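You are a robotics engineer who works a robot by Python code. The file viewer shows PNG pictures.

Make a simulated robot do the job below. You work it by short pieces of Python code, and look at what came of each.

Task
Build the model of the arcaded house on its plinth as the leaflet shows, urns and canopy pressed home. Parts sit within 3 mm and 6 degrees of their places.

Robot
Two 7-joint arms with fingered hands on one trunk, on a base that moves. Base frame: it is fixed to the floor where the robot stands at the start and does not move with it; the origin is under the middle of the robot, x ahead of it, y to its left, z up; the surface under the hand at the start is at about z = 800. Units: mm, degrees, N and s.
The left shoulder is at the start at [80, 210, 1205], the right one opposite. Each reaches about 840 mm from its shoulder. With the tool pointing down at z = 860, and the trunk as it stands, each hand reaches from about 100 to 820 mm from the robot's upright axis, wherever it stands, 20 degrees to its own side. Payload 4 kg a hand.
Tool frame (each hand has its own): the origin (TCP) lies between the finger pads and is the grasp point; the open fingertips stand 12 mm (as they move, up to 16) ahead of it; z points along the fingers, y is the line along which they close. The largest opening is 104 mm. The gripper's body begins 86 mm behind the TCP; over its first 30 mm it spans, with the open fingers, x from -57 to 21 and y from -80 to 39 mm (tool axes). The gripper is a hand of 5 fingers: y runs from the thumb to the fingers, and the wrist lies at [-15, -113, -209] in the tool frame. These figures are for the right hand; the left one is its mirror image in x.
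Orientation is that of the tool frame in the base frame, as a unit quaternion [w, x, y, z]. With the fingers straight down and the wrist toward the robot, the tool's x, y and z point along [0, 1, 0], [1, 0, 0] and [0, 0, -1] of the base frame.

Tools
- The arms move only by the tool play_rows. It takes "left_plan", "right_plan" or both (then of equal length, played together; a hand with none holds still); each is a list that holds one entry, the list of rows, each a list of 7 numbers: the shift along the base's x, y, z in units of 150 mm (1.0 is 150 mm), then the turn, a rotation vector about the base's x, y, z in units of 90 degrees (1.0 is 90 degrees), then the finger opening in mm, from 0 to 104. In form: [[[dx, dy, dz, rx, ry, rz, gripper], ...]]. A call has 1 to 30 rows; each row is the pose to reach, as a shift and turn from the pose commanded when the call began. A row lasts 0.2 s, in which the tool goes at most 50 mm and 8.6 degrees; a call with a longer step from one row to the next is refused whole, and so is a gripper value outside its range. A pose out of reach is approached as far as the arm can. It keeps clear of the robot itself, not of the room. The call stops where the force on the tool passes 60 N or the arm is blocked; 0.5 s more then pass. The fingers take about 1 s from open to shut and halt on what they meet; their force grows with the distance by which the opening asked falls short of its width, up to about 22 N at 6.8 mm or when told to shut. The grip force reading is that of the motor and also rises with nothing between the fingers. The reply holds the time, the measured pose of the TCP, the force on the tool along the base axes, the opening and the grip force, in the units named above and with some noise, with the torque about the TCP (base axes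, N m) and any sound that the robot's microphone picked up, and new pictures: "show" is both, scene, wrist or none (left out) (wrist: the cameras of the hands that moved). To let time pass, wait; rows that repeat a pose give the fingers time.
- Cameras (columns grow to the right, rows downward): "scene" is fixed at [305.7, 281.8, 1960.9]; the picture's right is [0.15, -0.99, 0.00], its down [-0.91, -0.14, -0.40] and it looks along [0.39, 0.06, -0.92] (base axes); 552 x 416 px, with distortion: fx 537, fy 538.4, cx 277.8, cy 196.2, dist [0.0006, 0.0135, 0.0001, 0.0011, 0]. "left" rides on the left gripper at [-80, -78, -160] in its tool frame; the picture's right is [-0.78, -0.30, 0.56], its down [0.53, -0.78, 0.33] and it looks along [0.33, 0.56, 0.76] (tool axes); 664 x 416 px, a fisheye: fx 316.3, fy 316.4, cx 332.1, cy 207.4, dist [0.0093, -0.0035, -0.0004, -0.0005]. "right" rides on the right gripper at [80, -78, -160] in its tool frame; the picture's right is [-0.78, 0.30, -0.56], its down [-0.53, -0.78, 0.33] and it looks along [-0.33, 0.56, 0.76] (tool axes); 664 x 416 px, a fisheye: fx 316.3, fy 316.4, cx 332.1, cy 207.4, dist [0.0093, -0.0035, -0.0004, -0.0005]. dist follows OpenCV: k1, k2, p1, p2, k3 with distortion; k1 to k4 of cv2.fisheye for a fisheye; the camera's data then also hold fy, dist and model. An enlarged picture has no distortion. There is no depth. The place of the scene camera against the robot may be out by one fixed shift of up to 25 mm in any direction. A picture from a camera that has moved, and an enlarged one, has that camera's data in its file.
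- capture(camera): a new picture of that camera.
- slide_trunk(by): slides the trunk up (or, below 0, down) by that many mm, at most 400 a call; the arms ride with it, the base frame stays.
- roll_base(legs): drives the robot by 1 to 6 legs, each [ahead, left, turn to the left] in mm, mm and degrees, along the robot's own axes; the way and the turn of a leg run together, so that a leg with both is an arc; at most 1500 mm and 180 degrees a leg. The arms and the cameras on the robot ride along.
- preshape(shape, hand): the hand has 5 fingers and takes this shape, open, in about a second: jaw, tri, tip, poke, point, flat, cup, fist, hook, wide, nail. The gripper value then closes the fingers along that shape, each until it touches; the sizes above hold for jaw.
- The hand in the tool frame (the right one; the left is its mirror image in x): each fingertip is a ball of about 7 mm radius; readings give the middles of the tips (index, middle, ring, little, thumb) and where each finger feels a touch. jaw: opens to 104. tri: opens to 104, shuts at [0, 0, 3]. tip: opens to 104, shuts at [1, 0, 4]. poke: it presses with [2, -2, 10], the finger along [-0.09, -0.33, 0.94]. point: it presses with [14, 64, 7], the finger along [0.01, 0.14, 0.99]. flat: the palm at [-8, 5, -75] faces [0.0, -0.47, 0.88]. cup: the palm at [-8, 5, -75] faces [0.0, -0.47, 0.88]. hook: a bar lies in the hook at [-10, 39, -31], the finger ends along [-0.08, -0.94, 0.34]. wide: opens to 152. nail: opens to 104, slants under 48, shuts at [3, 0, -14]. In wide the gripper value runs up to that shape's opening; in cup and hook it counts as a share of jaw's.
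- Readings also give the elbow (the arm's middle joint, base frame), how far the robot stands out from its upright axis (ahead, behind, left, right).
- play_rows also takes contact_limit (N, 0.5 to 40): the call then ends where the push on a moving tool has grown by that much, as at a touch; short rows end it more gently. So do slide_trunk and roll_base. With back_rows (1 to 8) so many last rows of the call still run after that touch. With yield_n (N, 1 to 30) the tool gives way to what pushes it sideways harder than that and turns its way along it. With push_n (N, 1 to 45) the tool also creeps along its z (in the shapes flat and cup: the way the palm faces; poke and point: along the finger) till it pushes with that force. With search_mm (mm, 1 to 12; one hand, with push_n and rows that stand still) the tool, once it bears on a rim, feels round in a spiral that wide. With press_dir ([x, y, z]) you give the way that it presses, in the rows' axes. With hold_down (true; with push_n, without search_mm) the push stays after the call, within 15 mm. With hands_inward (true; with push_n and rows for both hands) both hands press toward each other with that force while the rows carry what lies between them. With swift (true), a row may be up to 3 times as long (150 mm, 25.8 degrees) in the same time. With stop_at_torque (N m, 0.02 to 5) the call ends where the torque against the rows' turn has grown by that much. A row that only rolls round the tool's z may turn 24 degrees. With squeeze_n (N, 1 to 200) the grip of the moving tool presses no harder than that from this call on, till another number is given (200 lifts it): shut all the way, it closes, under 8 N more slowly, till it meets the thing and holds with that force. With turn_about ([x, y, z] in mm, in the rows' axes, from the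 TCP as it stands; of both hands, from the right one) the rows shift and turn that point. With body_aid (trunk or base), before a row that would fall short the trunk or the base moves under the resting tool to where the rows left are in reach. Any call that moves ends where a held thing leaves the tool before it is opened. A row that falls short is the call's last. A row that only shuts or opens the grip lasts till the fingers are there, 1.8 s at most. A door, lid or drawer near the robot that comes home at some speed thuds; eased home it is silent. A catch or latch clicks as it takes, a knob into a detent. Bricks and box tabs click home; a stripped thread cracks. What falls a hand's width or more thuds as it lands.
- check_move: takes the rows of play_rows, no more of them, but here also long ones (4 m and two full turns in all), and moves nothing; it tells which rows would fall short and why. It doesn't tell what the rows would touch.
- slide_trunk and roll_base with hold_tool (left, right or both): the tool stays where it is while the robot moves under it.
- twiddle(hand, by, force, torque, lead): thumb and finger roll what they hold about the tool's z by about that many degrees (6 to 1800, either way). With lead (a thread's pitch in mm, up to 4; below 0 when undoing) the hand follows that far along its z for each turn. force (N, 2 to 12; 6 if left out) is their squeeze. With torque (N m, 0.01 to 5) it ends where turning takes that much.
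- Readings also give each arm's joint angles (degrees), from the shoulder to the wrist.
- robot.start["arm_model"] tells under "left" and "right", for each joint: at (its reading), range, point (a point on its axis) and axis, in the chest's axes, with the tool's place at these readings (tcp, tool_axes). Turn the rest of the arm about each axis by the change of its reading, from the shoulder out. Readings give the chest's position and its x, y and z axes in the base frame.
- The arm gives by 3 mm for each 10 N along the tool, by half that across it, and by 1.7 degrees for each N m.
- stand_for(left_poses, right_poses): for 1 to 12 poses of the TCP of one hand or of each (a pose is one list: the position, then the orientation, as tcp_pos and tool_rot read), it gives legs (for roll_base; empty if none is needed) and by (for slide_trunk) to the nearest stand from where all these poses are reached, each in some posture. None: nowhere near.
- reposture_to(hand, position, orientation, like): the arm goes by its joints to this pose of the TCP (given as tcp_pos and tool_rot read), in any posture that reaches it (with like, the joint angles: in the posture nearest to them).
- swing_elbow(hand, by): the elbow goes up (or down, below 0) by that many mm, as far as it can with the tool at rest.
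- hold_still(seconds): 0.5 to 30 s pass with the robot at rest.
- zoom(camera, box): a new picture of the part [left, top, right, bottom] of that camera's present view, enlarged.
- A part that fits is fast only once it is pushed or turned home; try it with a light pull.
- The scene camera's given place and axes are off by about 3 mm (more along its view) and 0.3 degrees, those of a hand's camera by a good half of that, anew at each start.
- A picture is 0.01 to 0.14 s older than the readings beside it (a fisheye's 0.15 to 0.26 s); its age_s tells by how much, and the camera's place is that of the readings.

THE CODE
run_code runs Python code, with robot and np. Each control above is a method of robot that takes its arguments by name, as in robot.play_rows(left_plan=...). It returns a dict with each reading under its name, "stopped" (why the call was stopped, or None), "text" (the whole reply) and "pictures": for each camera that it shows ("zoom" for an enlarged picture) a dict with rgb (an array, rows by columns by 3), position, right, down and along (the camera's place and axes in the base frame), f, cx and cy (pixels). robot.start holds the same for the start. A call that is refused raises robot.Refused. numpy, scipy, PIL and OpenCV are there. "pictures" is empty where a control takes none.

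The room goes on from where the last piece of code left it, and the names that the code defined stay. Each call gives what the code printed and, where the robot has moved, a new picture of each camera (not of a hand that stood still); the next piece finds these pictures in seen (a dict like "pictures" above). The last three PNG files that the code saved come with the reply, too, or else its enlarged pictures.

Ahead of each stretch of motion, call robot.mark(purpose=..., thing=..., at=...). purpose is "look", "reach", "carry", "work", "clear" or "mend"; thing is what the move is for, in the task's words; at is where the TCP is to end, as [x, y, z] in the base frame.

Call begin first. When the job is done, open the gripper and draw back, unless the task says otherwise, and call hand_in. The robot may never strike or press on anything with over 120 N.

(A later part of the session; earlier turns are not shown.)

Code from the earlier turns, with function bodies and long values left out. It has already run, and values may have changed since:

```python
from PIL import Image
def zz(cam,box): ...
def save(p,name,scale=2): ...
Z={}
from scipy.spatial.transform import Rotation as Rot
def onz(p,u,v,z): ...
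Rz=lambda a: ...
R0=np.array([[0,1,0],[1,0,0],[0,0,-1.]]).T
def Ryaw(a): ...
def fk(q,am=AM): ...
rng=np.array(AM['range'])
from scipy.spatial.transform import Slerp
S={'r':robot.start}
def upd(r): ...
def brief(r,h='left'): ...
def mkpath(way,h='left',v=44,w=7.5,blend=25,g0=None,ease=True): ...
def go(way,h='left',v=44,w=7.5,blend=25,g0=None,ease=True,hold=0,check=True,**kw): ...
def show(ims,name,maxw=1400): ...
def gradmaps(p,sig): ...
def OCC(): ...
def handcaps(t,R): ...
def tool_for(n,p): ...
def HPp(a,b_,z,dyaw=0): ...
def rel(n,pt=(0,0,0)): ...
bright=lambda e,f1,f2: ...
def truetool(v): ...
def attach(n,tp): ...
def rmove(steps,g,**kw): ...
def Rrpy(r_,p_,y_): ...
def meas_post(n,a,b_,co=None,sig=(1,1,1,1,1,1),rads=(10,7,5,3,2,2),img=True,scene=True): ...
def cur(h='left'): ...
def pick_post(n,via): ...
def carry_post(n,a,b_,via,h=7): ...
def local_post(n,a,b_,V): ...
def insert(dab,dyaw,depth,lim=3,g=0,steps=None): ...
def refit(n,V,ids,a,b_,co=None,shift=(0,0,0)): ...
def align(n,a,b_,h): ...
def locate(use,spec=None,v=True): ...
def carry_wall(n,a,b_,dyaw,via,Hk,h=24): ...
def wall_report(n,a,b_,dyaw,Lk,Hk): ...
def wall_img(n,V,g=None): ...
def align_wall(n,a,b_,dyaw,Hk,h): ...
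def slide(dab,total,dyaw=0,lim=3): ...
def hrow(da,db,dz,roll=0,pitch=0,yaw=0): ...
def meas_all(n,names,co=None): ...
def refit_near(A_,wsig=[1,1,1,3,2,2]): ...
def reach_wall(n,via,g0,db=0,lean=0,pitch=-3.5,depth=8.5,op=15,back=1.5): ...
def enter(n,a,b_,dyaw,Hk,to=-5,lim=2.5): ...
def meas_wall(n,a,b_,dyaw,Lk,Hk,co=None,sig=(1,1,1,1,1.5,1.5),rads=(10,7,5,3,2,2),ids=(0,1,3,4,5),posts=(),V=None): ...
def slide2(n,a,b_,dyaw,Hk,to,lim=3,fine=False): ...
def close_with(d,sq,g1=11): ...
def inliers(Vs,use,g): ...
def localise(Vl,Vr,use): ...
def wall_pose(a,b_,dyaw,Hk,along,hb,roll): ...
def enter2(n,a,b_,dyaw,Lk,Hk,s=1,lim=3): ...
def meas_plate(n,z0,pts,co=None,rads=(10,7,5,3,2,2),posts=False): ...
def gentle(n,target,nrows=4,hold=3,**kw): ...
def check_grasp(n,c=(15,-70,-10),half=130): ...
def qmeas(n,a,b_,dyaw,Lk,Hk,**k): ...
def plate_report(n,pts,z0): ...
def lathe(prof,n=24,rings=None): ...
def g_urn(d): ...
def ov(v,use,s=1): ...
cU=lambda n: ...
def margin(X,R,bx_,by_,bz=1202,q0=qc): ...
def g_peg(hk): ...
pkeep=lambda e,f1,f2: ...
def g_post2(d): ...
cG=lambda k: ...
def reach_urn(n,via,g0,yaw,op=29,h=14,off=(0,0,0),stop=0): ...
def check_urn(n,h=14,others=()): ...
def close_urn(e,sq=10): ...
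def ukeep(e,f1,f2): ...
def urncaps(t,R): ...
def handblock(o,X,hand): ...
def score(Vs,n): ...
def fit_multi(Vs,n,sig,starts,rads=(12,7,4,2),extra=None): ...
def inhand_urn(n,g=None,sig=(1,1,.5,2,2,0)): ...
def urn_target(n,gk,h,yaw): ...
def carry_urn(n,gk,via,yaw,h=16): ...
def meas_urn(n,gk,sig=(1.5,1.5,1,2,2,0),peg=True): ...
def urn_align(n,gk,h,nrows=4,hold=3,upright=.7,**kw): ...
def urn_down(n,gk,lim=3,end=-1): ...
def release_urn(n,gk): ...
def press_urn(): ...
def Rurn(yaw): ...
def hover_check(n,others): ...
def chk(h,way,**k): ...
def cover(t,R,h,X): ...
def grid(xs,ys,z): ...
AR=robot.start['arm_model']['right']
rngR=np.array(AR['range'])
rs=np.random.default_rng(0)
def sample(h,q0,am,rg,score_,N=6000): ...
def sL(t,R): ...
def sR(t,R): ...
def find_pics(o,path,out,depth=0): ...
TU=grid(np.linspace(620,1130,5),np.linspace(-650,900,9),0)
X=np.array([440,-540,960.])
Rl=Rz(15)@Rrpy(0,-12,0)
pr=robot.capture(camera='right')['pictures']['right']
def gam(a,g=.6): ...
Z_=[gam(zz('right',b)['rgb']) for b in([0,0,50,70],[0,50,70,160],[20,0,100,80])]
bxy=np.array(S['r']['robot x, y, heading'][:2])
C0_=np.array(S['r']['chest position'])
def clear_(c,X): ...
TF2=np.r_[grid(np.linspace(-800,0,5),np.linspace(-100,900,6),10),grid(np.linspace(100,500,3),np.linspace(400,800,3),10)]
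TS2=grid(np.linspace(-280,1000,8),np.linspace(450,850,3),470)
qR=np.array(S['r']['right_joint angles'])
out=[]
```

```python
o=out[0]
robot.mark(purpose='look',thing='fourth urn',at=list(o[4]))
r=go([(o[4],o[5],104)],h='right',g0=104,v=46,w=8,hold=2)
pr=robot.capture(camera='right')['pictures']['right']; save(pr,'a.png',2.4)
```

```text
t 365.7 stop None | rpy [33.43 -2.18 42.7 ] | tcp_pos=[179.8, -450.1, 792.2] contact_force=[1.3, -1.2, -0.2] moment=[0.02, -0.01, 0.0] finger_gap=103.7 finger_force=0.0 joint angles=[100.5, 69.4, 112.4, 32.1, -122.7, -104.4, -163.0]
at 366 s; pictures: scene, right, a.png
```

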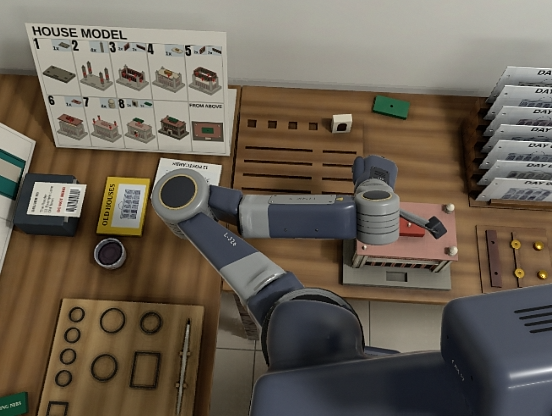

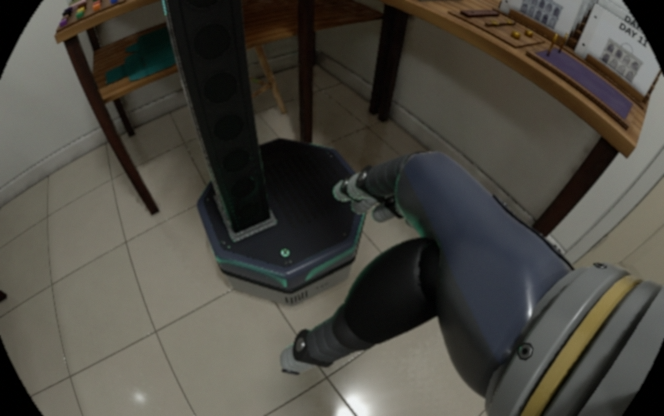

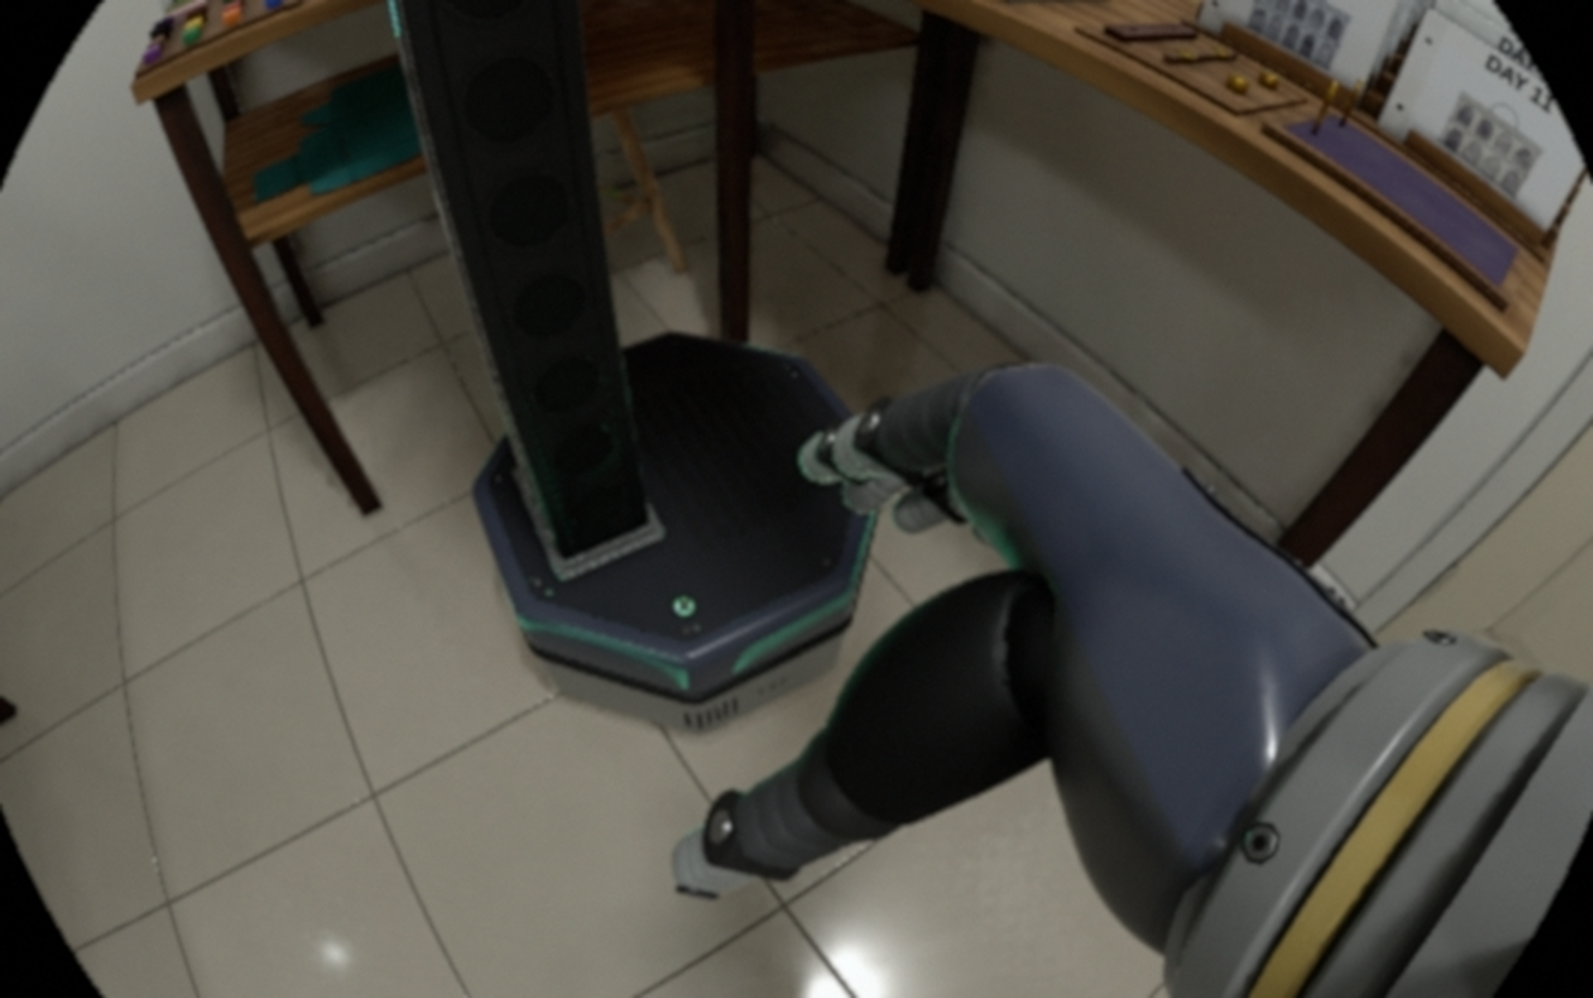

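```python
Z_=[gam(zz('right',b)['rgb']) for b in([80,0,200,120],[90,90,220,220],[0,130,160,290])]
show(Z_,'a.png',2000)
Z_=[gam(zz('right',b)['rgb'],.5) for b in([235,0,335,100],[300,0,400,100],[245,60,395,190])]
show(Z_,'b.png',2000)
```

```text
at 366 s; pictures: a.png, b.png
```

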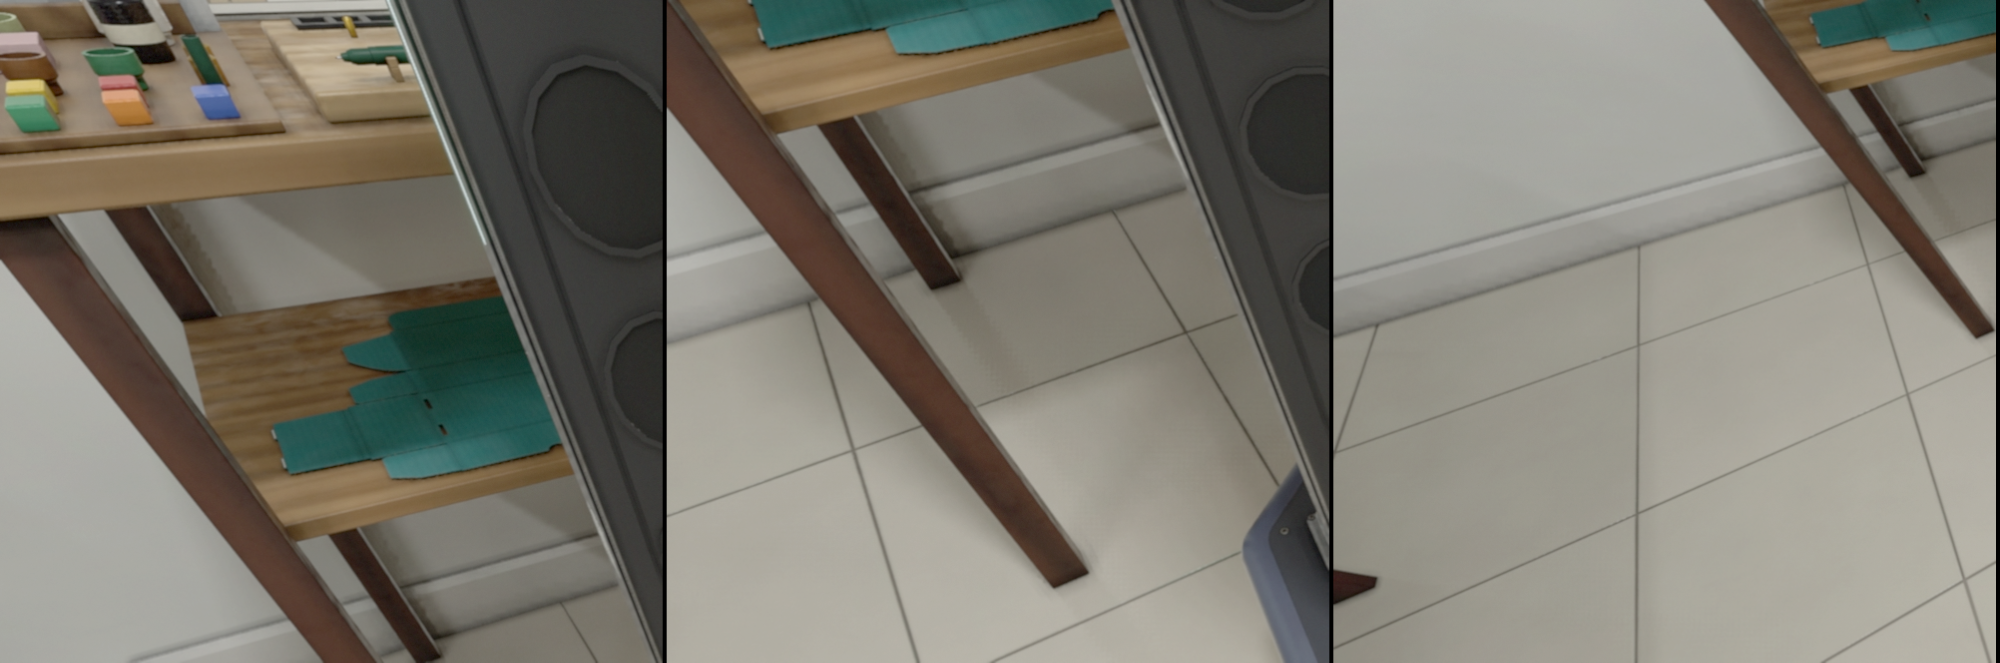

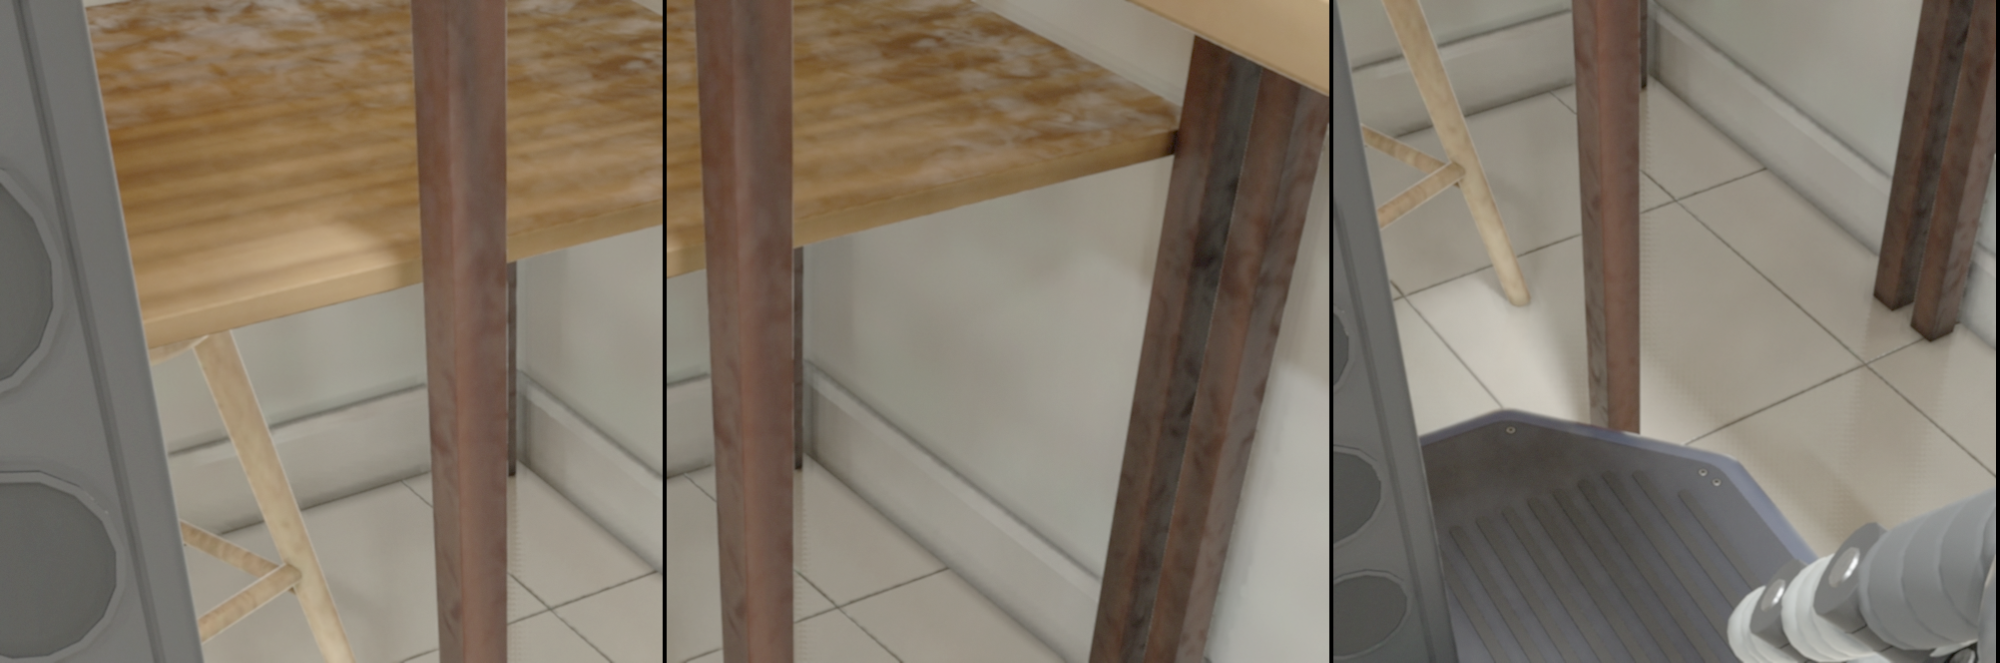

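```python
ps=robot.capture(camera='scene')['pictures']['scene']
for nm_,u,v,z in(('printer near-r',72,236,800),('printer near-l',24,234,800),('printer far top',75,177,890),('printer far top l',30,174,890),('scene bl',0,416,800),('scene b',215,416,800),('parcel leaflet',0,270,800),('parcel top',36,142,1000),('house leaflet bl',56,147,800)): print(nm_,onz(ps,u,v,z))
TP_=np.array([(780,830,812),(780,880,812),(790,930,812),(740,960,812),(680,950,812),(900,950,812),(1000,980,812)],float)
TL=grid(np.linspace(-280,260,7),np.linspace(450,900,5),812)
qL=np.array(S['r']['left_joint angles']); out=[]
for i in range(30000):
    q=np.clip(qL+rs.normal(0,42,7),rng[:,0]+8,rng[:,1]-8); t,R,pts=fk(q); t=t+C0_
    if t[2]<1130 or t[1]<450 or t[1]>820 or t[0]>860 or min(p_[2] for p_ in pts[3:])+C0_[2]<1130: continue
    a,c=cover(t,R,'left',TL)
    if c[2]<1250 or c[1]>900 or c[0]>950: continue
    b,_=cover(t,R,'left',TP_)
    out.append((a.mean()+b.mean()*(.8 if c[0]>760 else .3)+(c[1]-500)/1500-np.linalg.norm(q-qL)/800,a.mean(),b.mean(),q,t,R,c))
out.sort(key=lambda o:-o[0])
for o in out[:12]:
    e=Rot.from_matrix(o[5]@R0.T).as_euler('xyz',degrees=True)
    rows=mkpath([(np.array([830,380,1140.]),Slerp([0,1],Rot.from_matrix([cur()[1],o[5]]))(.4).as_matrix(),29),(o[4],o[5],29)],'left',g0=29,v=48,w=8.2,blend=80)
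    print(np.round(o[:3],2),np.round(o[3]),np.round(o[4]),np.round(e),np.round(o[6]),len(rows),robot.check_move(left_plan=[rows])['text'].split('\n')[0][:90])
```

```text
printer near-r [635.04 805.83 800.  ]
printer near-l [623.52 915.78 800.  ]
printer far top [743.35 799.62 890.  ]
printer far top l [735.76 900.26 890.  ]
scene bl [246.23 835.01 800.  ]
scene b [309.72 409.48 800.  ]
parcel leaflet [534.29 940.37 800.  ]
parcel top [ 763.01  848.42 1000.  ]
house leaflet bl [851.98 913.31 800.  ]
[1.65 0.94 1.  ] [  55.  116. -112.   56.   84. -107.  152.] [ 794.  629. 1141.] [-26.   1. 153.] [ 861.  595. 1321.] 22 left hand would fall short: row 13, 14, 15, 16, 17, 18, 19, 20, 21, 22 (row 13: the arm wo
[1.59 0.77 1.  ] [  64.  108.  -61.   23.   53. -107.   89.] [ 749.  735. 1206.] [-12.  22. 131.] [ 788.  758. 1396.] 20 left hand would fall short: row 18, 19, 20 (row 18: the arm would meet the robot's body; s
[1.53 0.91 1.  ] [  44.  116. -120.   69.   70. -107.  164.] [ 843.  573. 1143.] [-43. -13. 142.] [ 903.  462. 1292.] 20 left hand would fall short: row 14, 15, 16, 17, 18, 19, 20 (row 14: the arm would meet the
[1.42 0.69 1.  ] [  64.  116.  -68.   41.   78. -107.   96.] [ 829.  605. 1276.] [-20.  25. 109.] [ 846.  616. 1470.] 18 left hand would fall short: row 15, 16, 17, 18 (row 15: the arm would meet the robot's bod
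[1.32 0.97 1.  ] [  93.  109.  -37.   36.   52. -107.  104.] [ 570.  814. 1311.] [-35.  38. 146.] [ 516.  817. 1498.] 23 left hand would fall short: row 22, 23 (row 22: the arm would meet the robot's body; short
[1.23 0.89 1.  ] [  74.  116.  -99.   26.   79. -107.  121.] [ 621.  798. 1220.] [-19.  14. 170.] [ 657.  815. 1411.] 24 left hand would fall short: row 12, 13, 14, 15, 16, 17, 18, 19, 20, 21, 22, 23, 24 (row 12
[1.23 0.49 1.  ] [  59.  105.  -85.   52.   44. -105.   74.] [ 799.  675. 1181.] [  9. -16.  95.] [ 913.  570. 1299.] 16 every row is in reach
[1.21 0.97 0.71] [  99.   84.  -39.   79.   20. -107.  127.] [ 524.  817. 1241.] [-54.  20. 159.] [ 511.  734. 1417.] 24 every row is in reach
[1.18 0.91 0.43] [  58.  106.  -61.   45.   -5. -107.  134.] [ 736.  759. 1402.] [-71.  -6. 165.] [ 789.  613. 1520.] 23 every row is in reach
[1.17 0.97 1.  ] [  99.  108.  -65.   96.   99. -107.  136.] [ 680.  519. 1166.] [-14.  32. 128.] [ 694.  563. 1355.] 20 every row is in reach
[1.16 0.83 1.  ] [  80.  110.  -47.   36.   51. -106.   93.] [ 673.  773. 1292.] [-28.  24. 131.] [ 668.  770. 1487.] 21 left hand would fall short: row 19, 20, 21 (row 19: the arm would meet the robot's body; s
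[1.16 0.46 1.  ] [  49.  116. -109.   31.  107. -107.  145.] [ 859.  583. 1167.] [ -9.  27. 162.] [ 869.  637. 1354.] 24 left hand would fall short: row 16, 17, 18, 19, 20, 21, 22, 23, 24 (row 16: the arm would
at 366 s; pictures: scene
```

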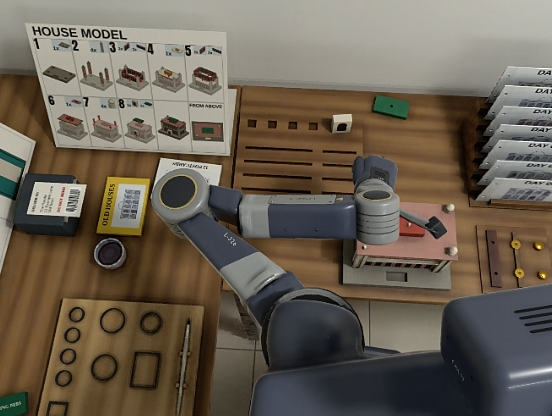

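```python
cands=[]
for X in((780,620,1160),(760,700,1160),(820,600,1150),(740,640,1160)):
  for ro in(-35,-25,-15,0):
    for pt in(-10,0,12):
      for yw in(105,120,135):
        Rl=Rz(yw)@Rrpy(ro,pt,0); X_=np.array(X,float); a,c=cover(X_,Rl,'left',TL); b,_=cover(X_,Rl,'left',TP_)
        cands.append((a.mean()+b.mean()*(.8 if c[0]>790 else .3)-yw/1000,a.mean(),b.mean(),X_,Rl,(ro,pt,yw),c))
cands.sort(key=lambda o:-o[0]); good=[]
for o in cands[:40]:
    rows=mkpath([(np.array([830,380,1130.]),Slerp([0,1],Rot.from_matrix([cur()[1],o[4]]))(.4).as_matrix(),29),(o[3],o[4],29)],'left',g0=29,v=48,w=8.2,blend=80)
    tx=robot.check_move(left_plan=[rows])['text'].split('\n')[0]
    if 'every row' in tx: print(np.round(o[:3],2),o[3],o[5],np.round(o[6]),len(rows)); good.append((o,rows))
    if len(good)>3: break
Rpark=Ryaw(40)
for X in((700,-255,1065),(690,-270,1075)):
    rows=mkpath([(np.array([420,-520,960.]),Rz(25)@Rrpy(10,-5,0),104),(np.array([600,-400,1065.]),Rz(32)@Rrpy(0,0,0),104),(np.array(X,float),Rpark,104)],'right',g0=104,v=48,w=8.2,blend=80)
    print(len(rows),robot.check_move(right_plan=[rows])['text'].split('\n')[0][:300])
```

```text
[1.66 1.   1.  ] [ 820.  600. 1150.] (-35, 0, 135) [ 857.  526. 1327.] 20
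[1.66 1.   1.  ] [ 820.  600. 1150.] (-35, 12, 135) [ 829.  554. 1339.] 21
[1.66 1.   1.  ] [ 820.  600. 1150.] (-25, 12, 135) [ 851.  576. 1341.] 21
[1.64 0.97 1.  ] [ 780.  620. 1160.] (-25, 12, 135) [ 811.  596. 1351.] 21
17 right hand would fall short: row 9, 10, 11, 12, 13, 14, 15, 16, 17 (row 9: the arm would meet the robot's body; short by 47.0 mm and 3.0 degrees; another posture of the arm reaches the last pose; with body_aid the robot looks for a place from which the rows are in reach)
17 right hand would fall short: row 9, 10, 11, 12, 13, 14, 15, 16, 17 (row 9: the arm would meet the robot's body; short by 43.0 mm and 2.0 degrees; another posture of the arm reaches the last pose; with body_aid the robot looks for a place from which the rows are in reach)
at 366 s; pictures: scene
```

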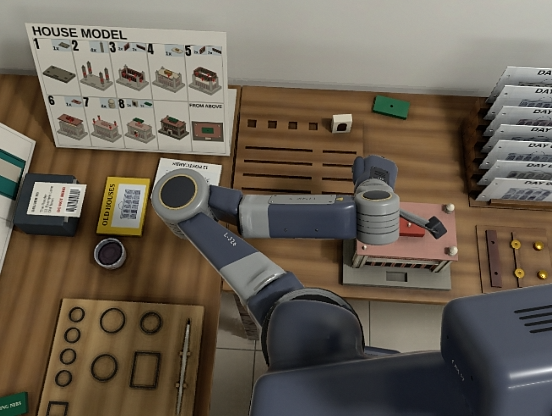

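```python
okR=None
for way in ([(np.array([430,-580,950.]),Rz(5)@Rrpy(8,-8,0),104),(np.array([660,-470,1085.]),Ryaw(0),104),(np.array([700,-262,1068.]),Ryaw(44),104)],
            [(np.array([430,-620,950.]),Rz(-5)@Rrpy(8,-8,0),104),(np.array([690,-480,1095.]),Ryaw(-15),104),(np.array([705,-258,1065.]),Ryaw(40),104)],
            [(np.array([430,-640,930.]),Rz(-15)@Rrpy(8,-12,0),104),(np.array([720,-520,1095.]),Rz(-25)@Rrpy(0,-10,0),104),(np.array([720,-255,1062.]),Ryaw(40),104)]):
    rows=mkpath(way,'right',g0=104,v=48,w=8.2,blend=70); tx=robot.check_move(right_plan=[rows])['text'].split('\n')[0]; print(len(rows),tx[:250])
    if 'every row' in tx: okR=rows; break
rowsL=good[2][1]
if okR is not None:
    N=max(len(okR),len(rowsL))+2; pad=lambda x: x+[x[-1]]*(N-len(x))
    tx=robot.check_move(left_plan=[pad(rowsL)],right_plan=[pad(okR)])['text'].split('\n')[0]; print(N,tx)
    if 'every row' in tx:
        robot.mark(purpose='look',thing='fourth urn',at=[820,600,1150])
        r=upd(robot.play_rows(left_plan=[pad(rowsL)],right_plan=[pad(okR)])); brief(r); brief(r,'right')
        pl=robot.capture(camera='left')['pictures']['left']; save(pl,'a.png',2.4)
```

```text
21 every row is in reach
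23 every row is in reach
t 371.9 stop None | rpy [-25.02  11.68 135.15] | tcp_pos=[819.7, 599.6, 1152.0] contact_force=[0.1, 0.1, -0.8] moment=[-0.01, -0.01, -0.01] finger_gap=27.6 finger_force=0.1 joint angles=[64.4, 100.7, -72.0, 68.4, 57.3, -114.5, 137.8]
t 371.9 stop None | rpy [ 0.03  0.51 43.74] | tcp_pos=[701.1, -262.9, 1067.6] contact_force=[-0.5, 1.1, -0.1] moment=[0.0, -0.04, 0.0] finger_gap=103.7 finger_force=0.0 joint angles=[-20.0, 111.9, 86.0, 113.5, -85.8, -111.3, -133.3]
at 372 s; pictures: scene, right, left, a.png
```

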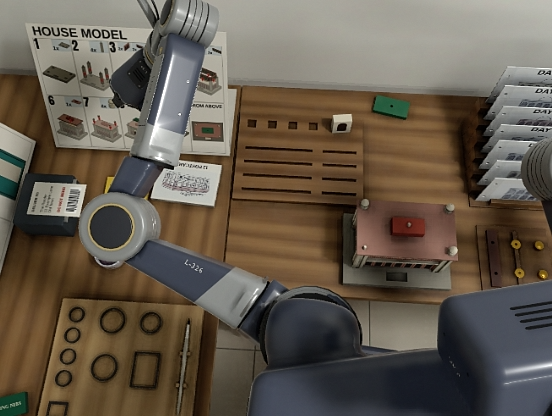

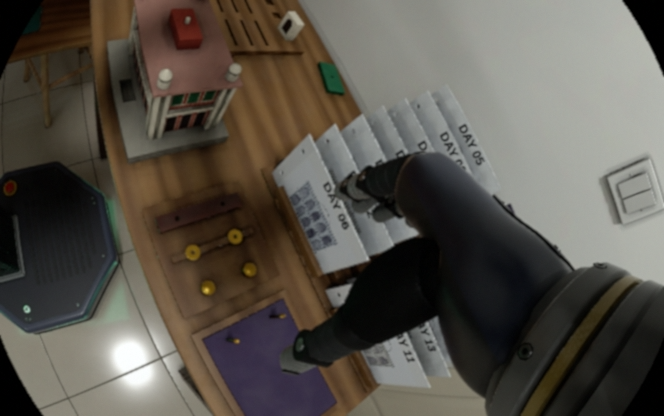

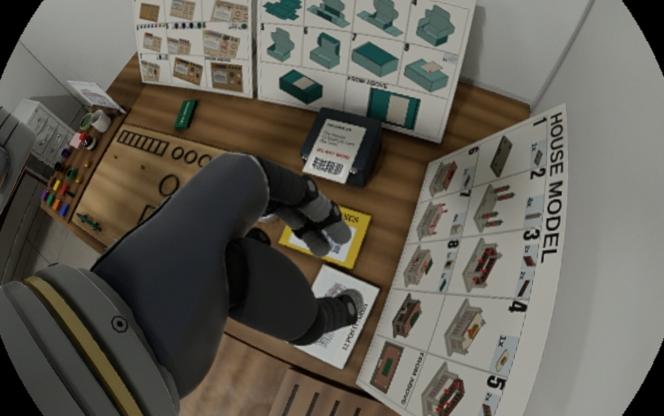

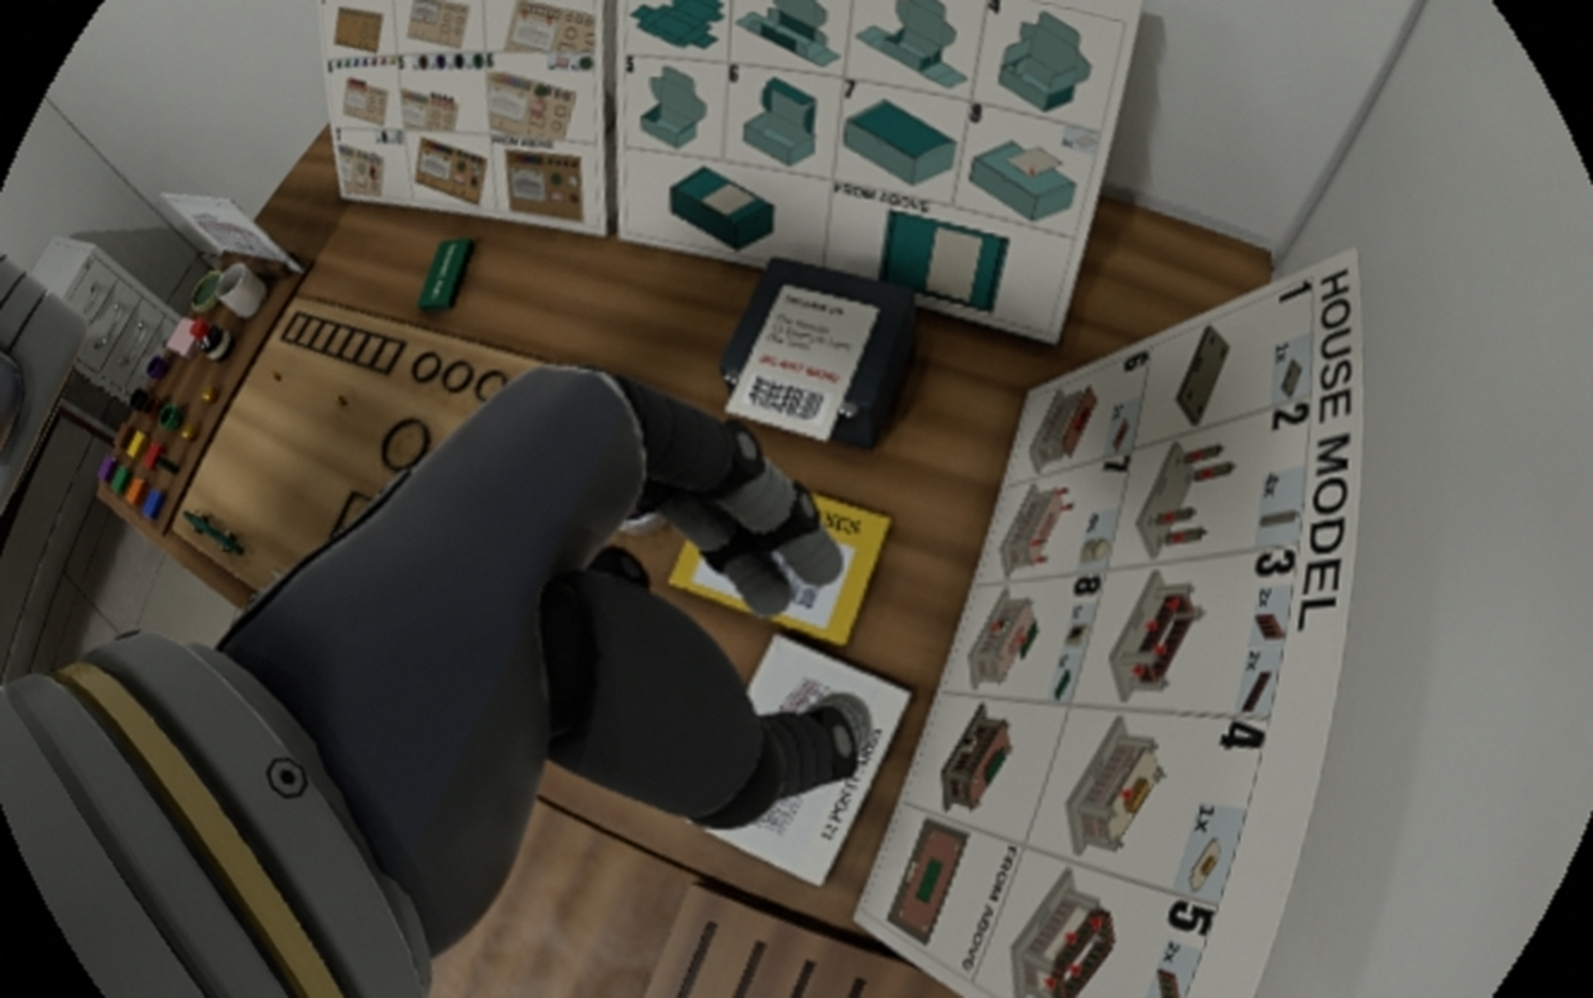

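```python
Z_=[gam(zz('left',b)['rgb'],.7) for b in([30,70,150,230],[100,50,260,180],[350,70,540,200])]
show(Z_,'a.png',2000)
Z_=[gam(zz('left',b)['rgb'],.8) for b in([400,185,480,260],[385,230,465,300],[350,320,430,400])]
show(Z_,'b.png',2000)
```

```text
at 372 s; pictures: a.png, b.png
```

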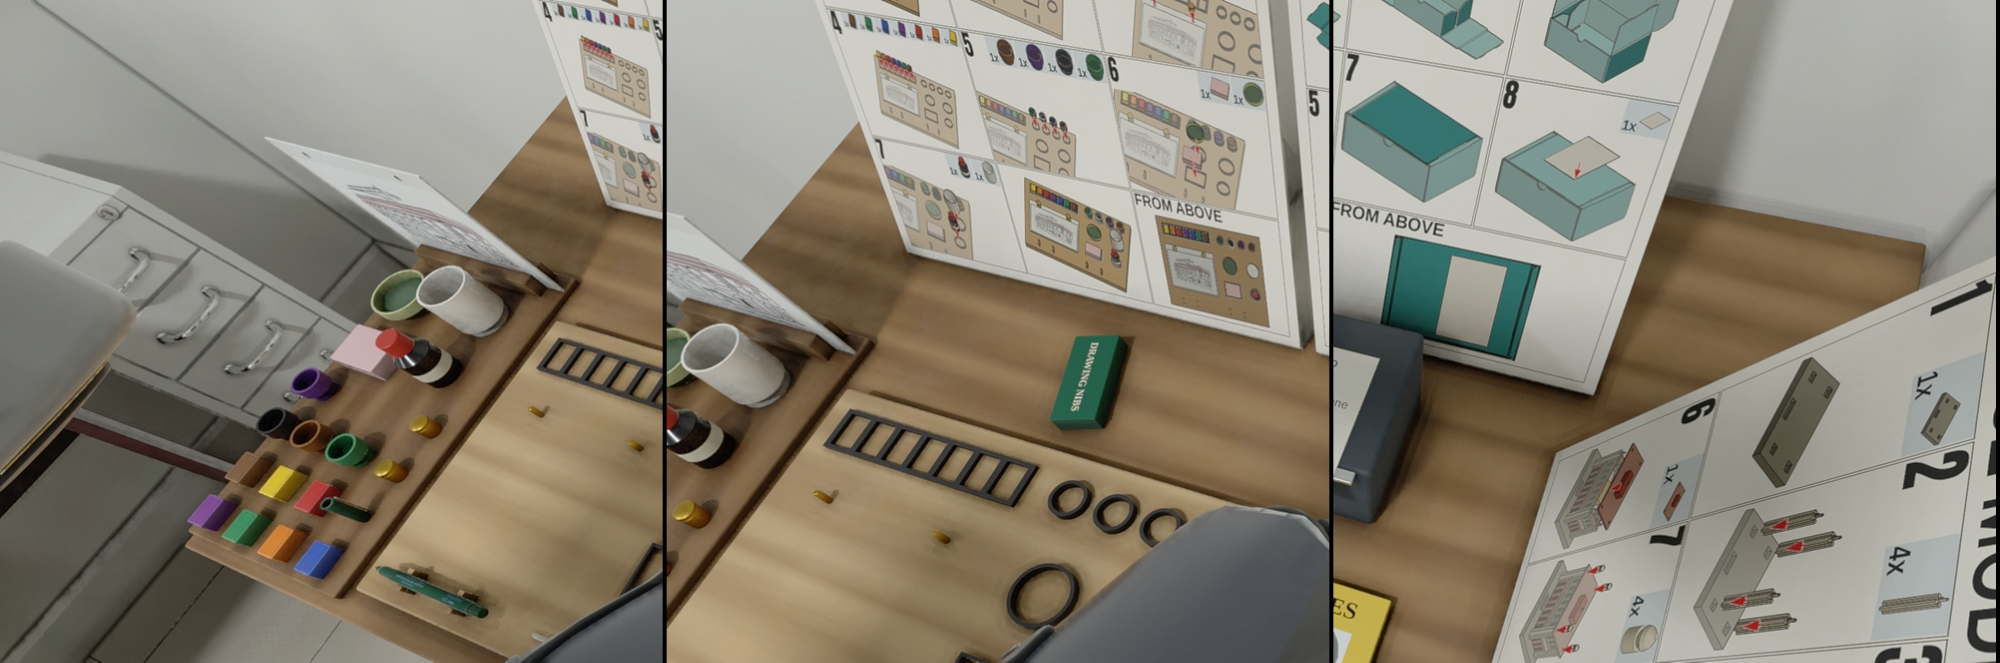

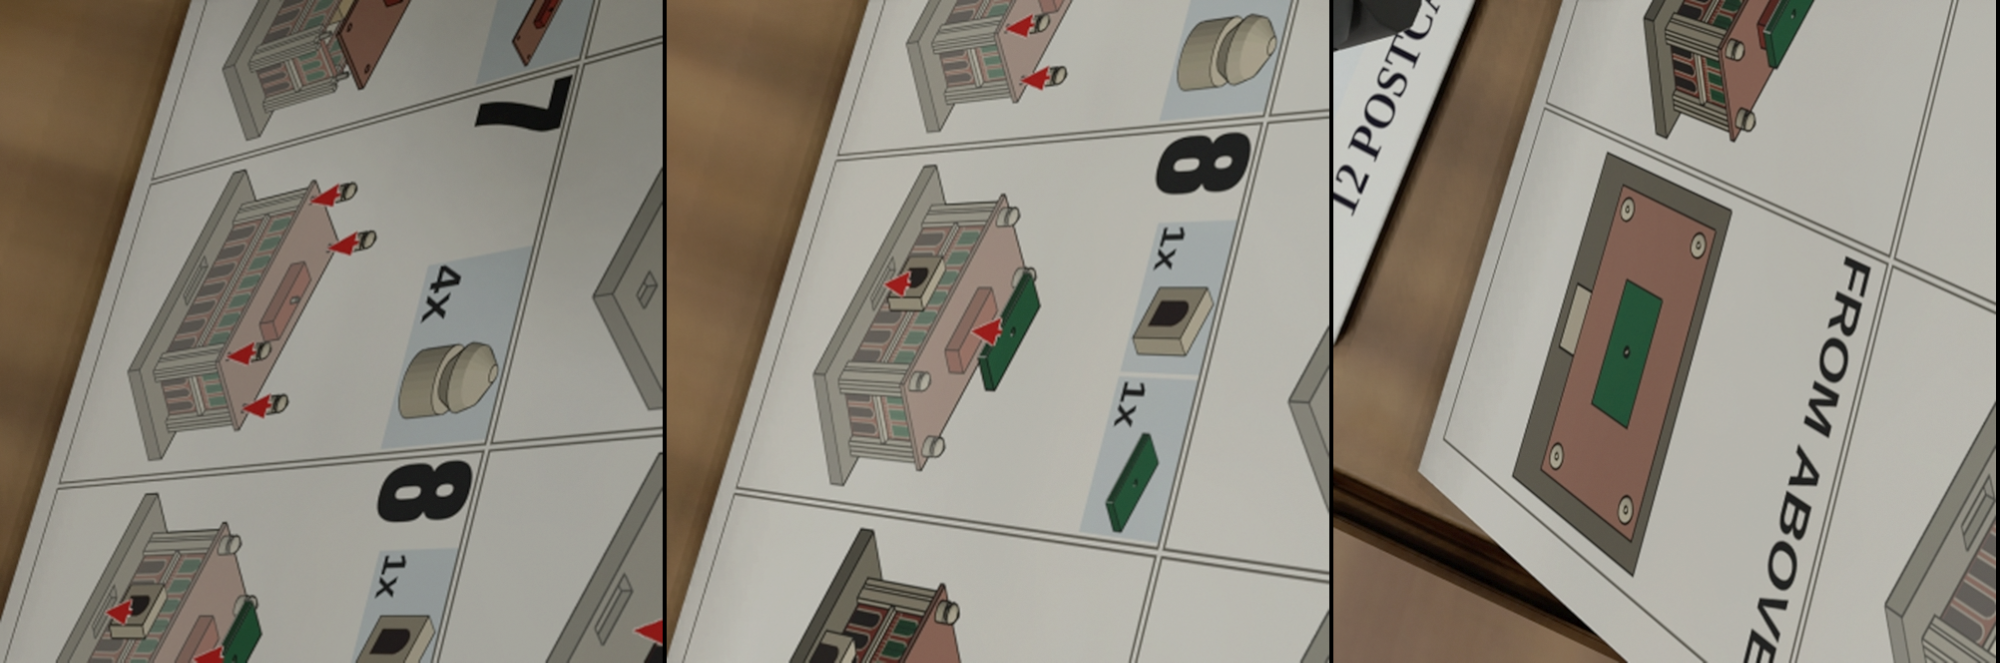

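```python
def up(p_,b,s): return gam(np.array(Image.fromarray(p_['rgb']).crop(b).resize((int((b[2]-b[0])*s),int((b[3]-b[1])*s)),Image.LANCZOS)),.8)
SP=robot.start['pictures']
Image.fromarray(up(SP['left'],(380,40,664,416),3.6)).save('a.png')
Image.fromarray(up(SP['right'],(0,130,480,416),3.4)).save('b.png')
print(list(Z.keys()))
show([gam(Z[k]['rgb'],.8) for k in list(Z.keys())[:8]],'c.png',2000)
```

```text
['posts', 'wallsL', 'wallsS', 'urns', 'roof', 'plinth', 'r1', 'l1', 's1', 'rp', 'lp', 'l2', 'l3', 'r2', 'floor', 'lf', 'lf2', 'lA', 'hand', 'B1', 'B2', 'B3', 'C2', 'rC', 'D1', 'D2', 'D3', 'D4']
at 372 s; pictures: a.png, b.png, c.png
```

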